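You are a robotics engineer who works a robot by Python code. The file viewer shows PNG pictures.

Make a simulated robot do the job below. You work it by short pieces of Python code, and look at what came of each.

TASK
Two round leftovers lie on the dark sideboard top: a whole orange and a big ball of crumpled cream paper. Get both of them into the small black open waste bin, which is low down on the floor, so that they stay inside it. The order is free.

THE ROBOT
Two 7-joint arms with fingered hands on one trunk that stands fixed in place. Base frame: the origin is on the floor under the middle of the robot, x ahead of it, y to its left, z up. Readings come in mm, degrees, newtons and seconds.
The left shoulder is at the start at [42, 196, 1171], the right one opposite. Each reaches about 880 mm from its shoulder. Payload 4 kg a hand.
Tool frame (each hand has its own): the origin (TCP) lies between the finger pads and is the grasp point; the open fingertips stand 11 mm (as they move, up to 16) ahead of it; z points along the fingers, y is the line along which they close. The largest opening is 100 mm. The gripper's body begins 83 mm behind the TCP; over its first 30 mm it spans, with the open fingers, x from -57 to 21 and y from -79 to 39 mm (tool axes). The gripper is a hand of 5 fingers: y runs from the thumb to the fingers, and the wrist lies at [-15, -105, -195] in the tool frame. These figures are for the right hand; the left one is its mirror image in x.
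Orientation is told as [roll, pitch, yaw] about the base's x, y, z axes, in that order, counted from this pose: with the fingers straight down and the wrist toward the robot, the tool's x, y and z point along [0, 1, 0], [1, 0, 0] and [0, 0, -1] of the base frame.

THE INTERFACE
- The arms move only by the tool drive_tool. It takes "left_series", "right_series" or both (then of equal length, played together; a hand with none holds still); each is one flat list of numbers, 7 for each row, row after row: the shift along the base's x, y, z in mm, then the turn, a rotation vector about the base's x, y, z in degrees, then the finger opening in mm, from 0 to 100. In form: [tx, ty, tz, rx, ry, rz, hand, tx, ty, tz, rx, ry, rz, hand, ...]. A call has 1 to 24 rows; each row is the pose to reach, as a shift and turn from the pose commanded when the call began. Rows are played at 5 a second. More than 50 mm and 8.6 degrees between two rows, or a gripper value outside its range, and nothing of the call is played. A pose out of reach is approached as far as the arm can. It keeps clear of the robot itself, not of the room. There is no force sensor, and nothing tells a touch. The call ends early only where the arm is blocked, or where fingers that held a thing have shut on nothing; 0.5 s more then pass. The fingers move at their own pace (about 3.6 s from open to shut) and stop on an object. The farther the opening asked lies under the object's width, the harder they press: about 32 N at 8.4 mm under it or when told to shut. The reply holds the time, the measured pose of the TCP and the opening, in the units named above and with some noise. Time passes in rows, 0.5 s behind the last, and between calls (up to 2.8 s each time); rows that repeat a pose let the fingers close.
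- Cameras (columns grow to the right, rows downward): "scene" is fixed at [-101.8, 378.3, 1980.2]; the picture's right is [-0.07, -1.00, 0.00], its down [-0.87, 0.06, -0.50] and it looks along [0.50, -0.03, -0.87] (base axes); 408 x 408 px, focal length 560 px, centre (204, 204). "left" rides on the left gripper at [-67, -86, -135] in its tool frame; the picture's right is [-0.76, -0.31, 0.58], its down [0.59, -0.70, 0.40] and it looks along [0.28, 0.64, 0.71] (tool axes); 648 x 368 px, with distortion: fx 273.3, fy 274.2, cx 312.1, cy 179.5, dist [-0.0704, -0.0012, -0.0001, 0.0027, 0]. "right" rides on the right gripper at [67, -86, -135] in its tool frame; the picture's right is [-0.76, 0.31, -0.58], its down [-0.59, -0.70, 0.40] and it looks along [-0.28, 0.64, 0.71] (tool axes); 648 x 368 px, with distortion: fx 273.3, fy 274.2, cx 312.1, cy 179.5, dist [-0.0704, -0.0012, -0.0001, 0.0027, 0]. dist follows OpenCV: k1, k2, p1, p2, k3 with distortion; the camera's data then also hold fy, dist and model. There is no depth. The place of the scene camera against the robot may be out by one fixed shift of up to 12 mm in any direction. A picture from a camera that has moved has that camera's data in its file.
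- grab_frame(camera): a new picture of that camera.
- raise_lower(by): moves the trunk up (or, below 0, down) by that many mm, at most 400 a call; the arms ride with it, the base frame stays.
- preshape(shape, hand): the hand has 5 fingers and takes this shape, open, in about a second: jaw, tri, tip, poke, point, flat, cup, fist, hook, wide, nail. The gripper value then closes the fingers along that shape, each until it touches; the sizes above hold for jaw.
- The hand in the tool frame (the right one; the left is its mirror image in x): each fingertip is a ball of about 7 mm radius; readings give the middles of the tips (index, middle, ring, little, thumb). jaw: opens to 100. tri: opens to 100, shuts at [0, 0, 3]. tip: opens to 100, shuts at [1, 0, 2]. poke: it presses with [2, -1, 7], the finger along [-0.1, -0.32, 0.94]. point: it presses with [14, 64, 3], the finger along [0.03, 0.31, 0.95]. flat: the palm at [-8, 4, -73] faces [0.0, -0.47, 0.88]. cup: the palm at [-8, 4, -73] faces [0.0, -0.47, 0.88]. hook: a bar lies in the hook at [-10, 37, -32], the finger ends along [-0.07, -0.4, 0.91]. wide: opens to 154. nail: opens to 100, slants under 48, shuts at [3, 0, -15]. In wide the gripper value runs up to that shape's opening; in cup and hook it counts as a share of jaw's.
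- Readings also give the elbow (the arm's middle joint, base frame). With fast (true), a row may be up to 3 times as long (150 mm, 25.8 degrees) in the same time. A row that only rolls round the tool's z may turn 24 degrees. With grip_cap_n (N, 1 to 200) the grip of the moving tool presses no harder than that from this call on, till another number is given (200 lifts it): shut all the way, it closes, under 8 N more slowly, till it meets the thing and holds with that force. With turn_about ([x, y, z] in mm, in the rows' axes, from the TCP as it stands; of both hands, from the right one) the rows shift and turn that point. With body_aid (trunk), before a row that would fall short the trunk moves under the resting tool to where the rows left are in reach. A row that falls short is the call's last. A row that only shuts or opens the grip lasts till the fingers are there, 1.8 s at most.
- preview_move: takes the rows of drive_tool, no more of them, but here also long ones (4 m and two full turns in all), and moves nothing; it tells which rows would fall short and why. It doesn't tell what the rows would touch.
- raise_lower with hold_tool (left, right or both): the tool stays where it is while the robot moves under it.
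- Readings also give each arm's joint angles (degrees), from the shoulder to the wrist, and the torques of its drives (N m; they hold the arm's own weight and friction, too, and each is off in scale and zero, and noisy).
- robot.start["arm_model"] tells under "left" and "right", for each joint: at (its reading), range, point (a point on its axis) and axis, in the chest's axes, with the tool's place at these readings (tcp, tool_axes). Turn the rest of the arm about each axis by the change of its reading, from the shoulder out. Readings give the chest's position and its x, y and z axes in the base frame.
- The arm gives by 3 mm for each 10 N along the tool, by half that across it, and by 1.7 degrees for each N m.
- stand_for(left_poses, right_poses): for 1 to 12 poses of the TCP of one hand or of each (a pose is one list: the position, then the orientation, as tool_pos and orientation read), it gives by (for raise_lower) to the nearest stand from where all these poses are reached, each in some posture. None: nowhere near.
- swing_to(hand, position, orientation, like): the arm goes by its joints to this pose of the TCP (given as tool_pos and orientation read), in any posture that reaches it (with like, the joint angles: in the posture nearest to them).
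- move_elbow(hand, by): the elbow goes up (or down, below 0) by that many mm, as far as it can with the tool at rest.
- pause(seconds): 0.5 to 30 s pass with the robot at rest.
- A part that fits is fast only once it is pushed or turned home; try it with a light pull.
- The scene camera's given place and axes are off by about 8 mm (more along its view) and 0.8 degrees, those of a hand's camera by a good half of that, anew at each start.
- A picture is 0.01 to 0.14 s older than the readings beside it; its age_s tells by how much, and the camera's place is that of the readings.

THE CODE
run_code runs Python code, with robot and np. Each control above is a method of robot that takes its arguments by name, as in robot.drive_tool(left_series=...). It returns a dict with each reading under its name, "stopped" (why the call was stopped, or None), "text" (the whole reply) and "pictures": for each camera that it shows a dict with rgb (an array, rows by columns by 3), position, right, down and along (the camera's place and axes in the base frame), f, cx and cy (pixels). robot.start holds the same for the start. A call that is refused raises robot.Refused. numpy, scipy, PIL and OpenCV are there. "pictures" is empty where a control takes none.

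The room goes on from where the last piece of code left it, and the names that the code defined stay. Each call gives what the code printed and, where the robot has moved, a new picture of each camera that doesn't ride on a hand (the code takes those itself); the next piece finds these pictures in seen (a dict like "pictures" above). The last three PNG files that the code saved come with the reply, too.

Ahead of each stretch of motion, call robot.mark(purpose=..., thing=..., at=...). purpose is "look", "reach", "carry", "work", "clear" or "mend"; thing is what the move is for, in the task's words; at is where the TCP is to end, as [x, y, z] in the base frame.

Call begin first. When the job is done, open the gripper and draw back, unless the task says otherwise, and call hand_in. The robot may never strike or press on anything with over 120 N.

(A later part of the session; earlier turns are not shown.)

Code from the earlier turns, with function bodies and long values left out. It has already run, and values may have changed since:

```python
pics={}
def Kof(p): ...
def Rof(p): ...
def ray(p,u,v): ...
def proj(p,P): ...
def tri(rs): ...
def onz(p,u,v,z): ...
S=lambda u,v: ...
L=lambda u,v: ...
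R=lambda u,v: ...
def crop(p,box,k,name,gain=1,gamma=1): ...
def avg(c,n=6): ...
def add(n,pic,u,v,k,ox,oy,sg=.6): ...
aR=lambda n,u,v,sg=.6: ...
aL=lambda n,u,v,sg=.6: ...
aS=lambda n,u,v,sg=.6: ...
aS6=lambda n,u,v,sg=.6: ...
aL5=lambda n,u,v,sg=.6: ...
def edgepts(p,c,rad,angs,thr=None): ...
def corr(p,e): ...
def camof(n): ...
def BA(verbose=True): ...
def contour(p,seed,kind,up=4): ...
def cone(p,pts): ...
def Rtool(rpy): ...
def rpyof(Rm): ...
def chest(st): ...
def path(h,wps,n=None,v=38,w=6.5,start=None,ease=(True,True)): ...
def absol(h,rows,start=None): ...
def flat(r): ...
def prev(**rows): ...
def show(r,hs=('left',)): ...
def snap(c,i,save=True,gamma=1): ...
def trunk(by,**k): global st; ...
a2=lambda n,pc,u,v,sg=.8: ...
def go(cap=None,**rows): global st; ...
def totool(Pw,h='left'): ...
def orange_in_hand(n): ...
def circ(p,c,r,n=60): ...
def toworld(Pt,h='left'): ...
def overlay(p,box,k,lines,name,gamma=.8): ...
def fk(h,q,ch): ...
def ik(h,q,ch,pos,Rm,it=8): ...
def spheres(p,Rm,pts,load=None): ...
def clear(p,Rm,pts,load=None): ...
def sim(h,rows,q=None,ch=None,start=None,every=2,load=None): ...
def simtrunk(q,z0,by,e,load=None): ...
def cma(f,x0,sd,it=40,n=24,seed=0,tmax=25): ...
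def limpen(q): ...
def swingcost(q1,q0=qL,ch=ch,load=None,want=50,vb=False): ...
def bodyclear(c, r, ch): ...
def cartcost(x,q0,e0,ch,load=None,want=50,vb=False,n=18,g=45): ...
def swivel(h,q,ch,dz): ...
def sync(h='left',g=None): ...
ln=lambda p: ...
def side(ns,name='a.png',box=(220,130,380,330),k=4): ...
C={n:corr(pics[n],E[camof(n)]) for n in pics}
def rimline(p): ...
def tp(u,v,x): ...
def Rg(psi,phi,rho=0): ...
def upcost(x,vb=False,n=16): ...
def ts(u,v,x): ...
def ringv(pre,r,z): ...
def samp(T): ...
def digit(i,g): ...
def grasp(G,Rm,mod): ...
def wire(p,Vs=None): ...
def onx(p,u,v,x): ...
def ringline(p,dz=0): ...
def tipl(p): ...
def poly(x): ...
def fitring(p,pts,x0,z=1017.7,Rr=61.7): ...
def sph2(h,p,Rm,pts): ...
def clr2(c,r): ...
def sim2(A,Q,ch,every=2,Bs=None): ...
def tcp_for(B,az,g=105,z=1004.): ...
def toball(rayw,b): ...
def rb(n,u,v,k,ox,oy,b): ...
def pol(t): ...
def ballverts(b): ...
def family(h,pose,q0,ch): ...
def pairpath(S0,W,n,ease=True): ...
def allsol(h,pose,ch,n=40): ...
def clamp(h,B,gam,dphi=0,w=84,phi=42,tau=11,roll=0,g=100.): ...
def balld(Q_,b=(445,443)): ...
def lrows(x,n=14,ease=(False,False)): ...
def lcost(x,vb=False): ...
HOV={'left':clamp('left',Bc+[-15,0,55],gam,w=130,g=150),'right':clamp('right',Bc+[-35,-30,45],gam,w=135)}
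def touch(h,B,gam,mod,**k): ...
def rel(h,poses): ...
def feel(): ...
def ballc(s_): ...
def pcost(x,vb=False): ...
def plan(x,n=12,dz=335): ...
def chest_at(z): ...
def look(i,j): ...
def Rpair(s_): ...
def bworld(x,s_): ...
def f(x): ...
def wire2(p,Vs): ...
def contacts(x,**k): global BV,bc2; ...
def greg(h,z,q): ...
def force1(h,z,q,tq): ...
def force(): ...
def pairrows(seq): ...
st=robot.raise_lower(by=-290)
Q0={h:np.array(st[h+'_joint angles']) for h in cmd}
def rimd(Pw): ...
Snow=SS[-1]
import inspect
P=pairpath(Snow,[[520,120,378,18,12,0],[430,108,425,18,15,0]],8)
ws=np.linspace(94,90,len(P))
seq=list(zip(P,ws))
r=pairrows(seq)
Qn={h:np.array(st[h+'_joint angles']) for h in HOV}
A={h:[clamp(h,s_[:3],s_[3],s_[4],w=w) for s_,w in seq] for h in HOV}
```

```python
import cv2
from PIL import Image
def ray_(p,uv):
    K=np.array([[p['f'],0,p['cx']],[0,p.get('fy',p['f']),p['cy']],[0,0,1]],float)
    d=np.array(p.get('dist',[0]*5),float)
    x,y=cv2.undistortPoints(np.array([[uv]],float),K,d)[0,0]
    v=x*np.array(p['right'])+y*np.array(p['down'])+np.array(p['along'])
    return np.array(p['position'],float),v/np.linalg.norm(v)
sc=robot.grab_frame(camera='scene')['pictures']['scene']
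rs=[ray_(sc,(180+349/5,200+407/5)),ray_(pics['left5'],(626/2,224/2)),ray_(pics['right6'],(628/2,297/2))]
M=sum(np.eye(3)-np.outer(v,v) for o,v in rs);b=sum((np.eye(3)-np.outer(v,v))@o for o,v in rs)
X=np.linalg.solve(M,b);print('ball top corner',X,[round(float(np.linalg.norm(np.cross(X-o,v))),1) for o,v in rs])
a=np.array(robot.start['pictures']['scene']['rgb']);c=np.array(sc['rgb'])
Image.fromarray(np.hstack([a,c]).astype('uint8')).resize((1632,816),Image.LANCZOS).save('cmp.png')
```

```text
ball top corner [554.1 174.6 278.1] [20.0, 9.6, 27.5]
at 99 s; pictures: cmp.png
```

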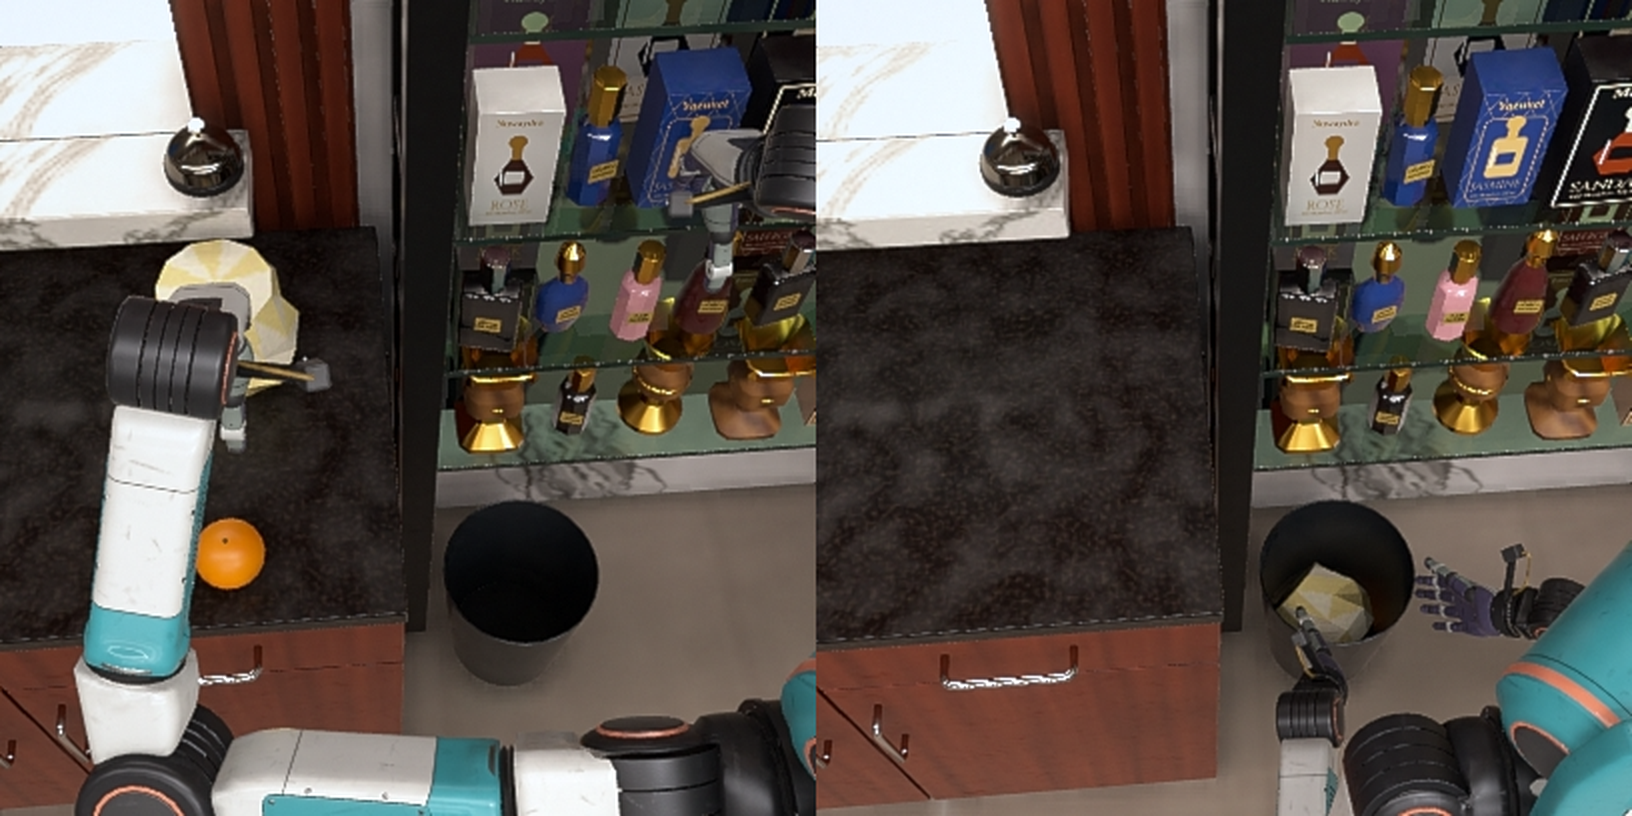

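```python
cs=snap('scene',7,save=False)
print(type(cs), list(cs.keys()) if isinstance(cs,dict) else cs)
def tri_(rs):
    M=sum(np.eye(3)-np.outer(v,v) for o,v in rs);b=sum((np.eye(3)-np.outer(v,v))@o for o,v in rs)
    X=np.linalg.solve(M,b);return X,[round(float(np.linalg.norm(np.cross(X-o,v))),1) for o,v in rs]
S=ray_(cs,(180+349/5,200+407/5))
R6=ray_(C['right6'],(628/2,297/2));R4=ray_(C['right4'],(692/2,457/2))
L5=ray_(C['left5'],(626/2,224/2));L3=ray_(C['left3'],(521/2,345/2))
print('S,R6,R4',tri_([S,R6,R4]));print('S,L5,L3',tri_([S,L5,L3]));print('R6,R4',tri_([R6,R4]));print('L5,L3',tri_([L5,L3]));print('all',tri_([S,R6,R4,L5,L3]))
crop(pics['left5'],(440,0,560,130),7,'mir.png',gamma=.6)
```

```text
<class 'dict'> ['position', 'right', 'down', 'along', 'f', 'cx', 'cy', 'age_s', 'rgb']
S,R6,R4 (array([560.2, 160.3, 277.2]), [26.0, 28.0, 7.8])
S,L5,L3 (array([614.4, 151.1, 201.2]), [4.4, 3.1, 3.1])
R6,R4 (array([559.1, 221.4, 169.3]), [0.3, 0.3])
L5,L3 (array([610.7, 151.2, 204.1]), [2.1, 2.1])
all (array([567.2, 164.4, 274.2]), [20.6, 33.9, 9.6, 0.8, 19.6])
at 99 s; pictures: mir.png
```

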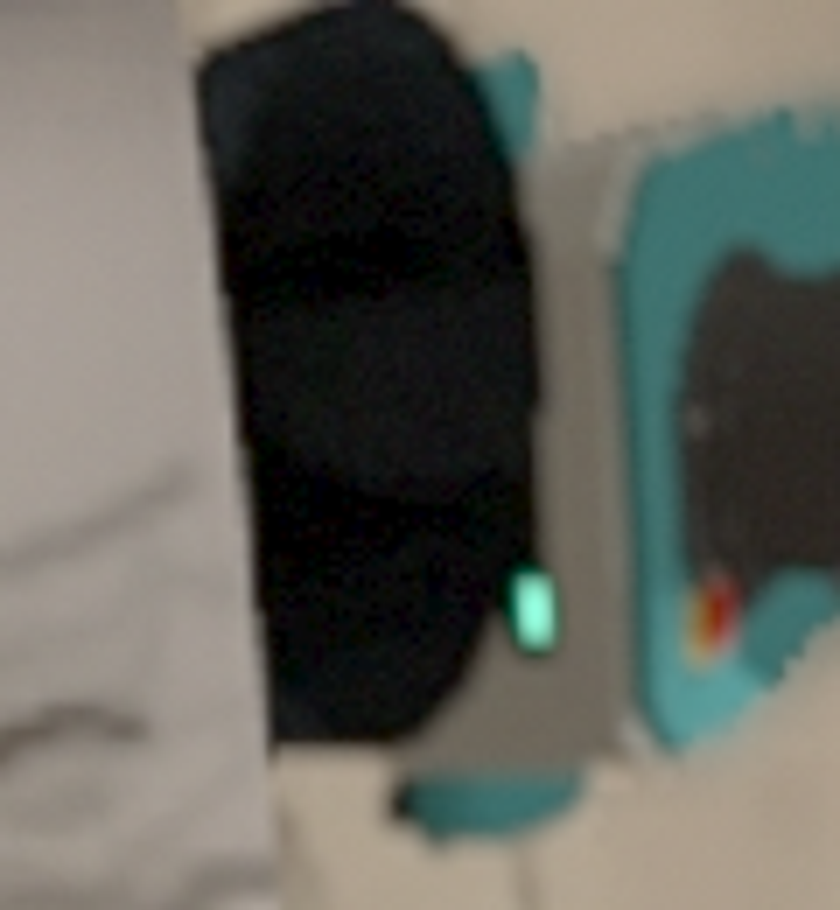

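Request:
hand_in()

```text
Handed in.
```

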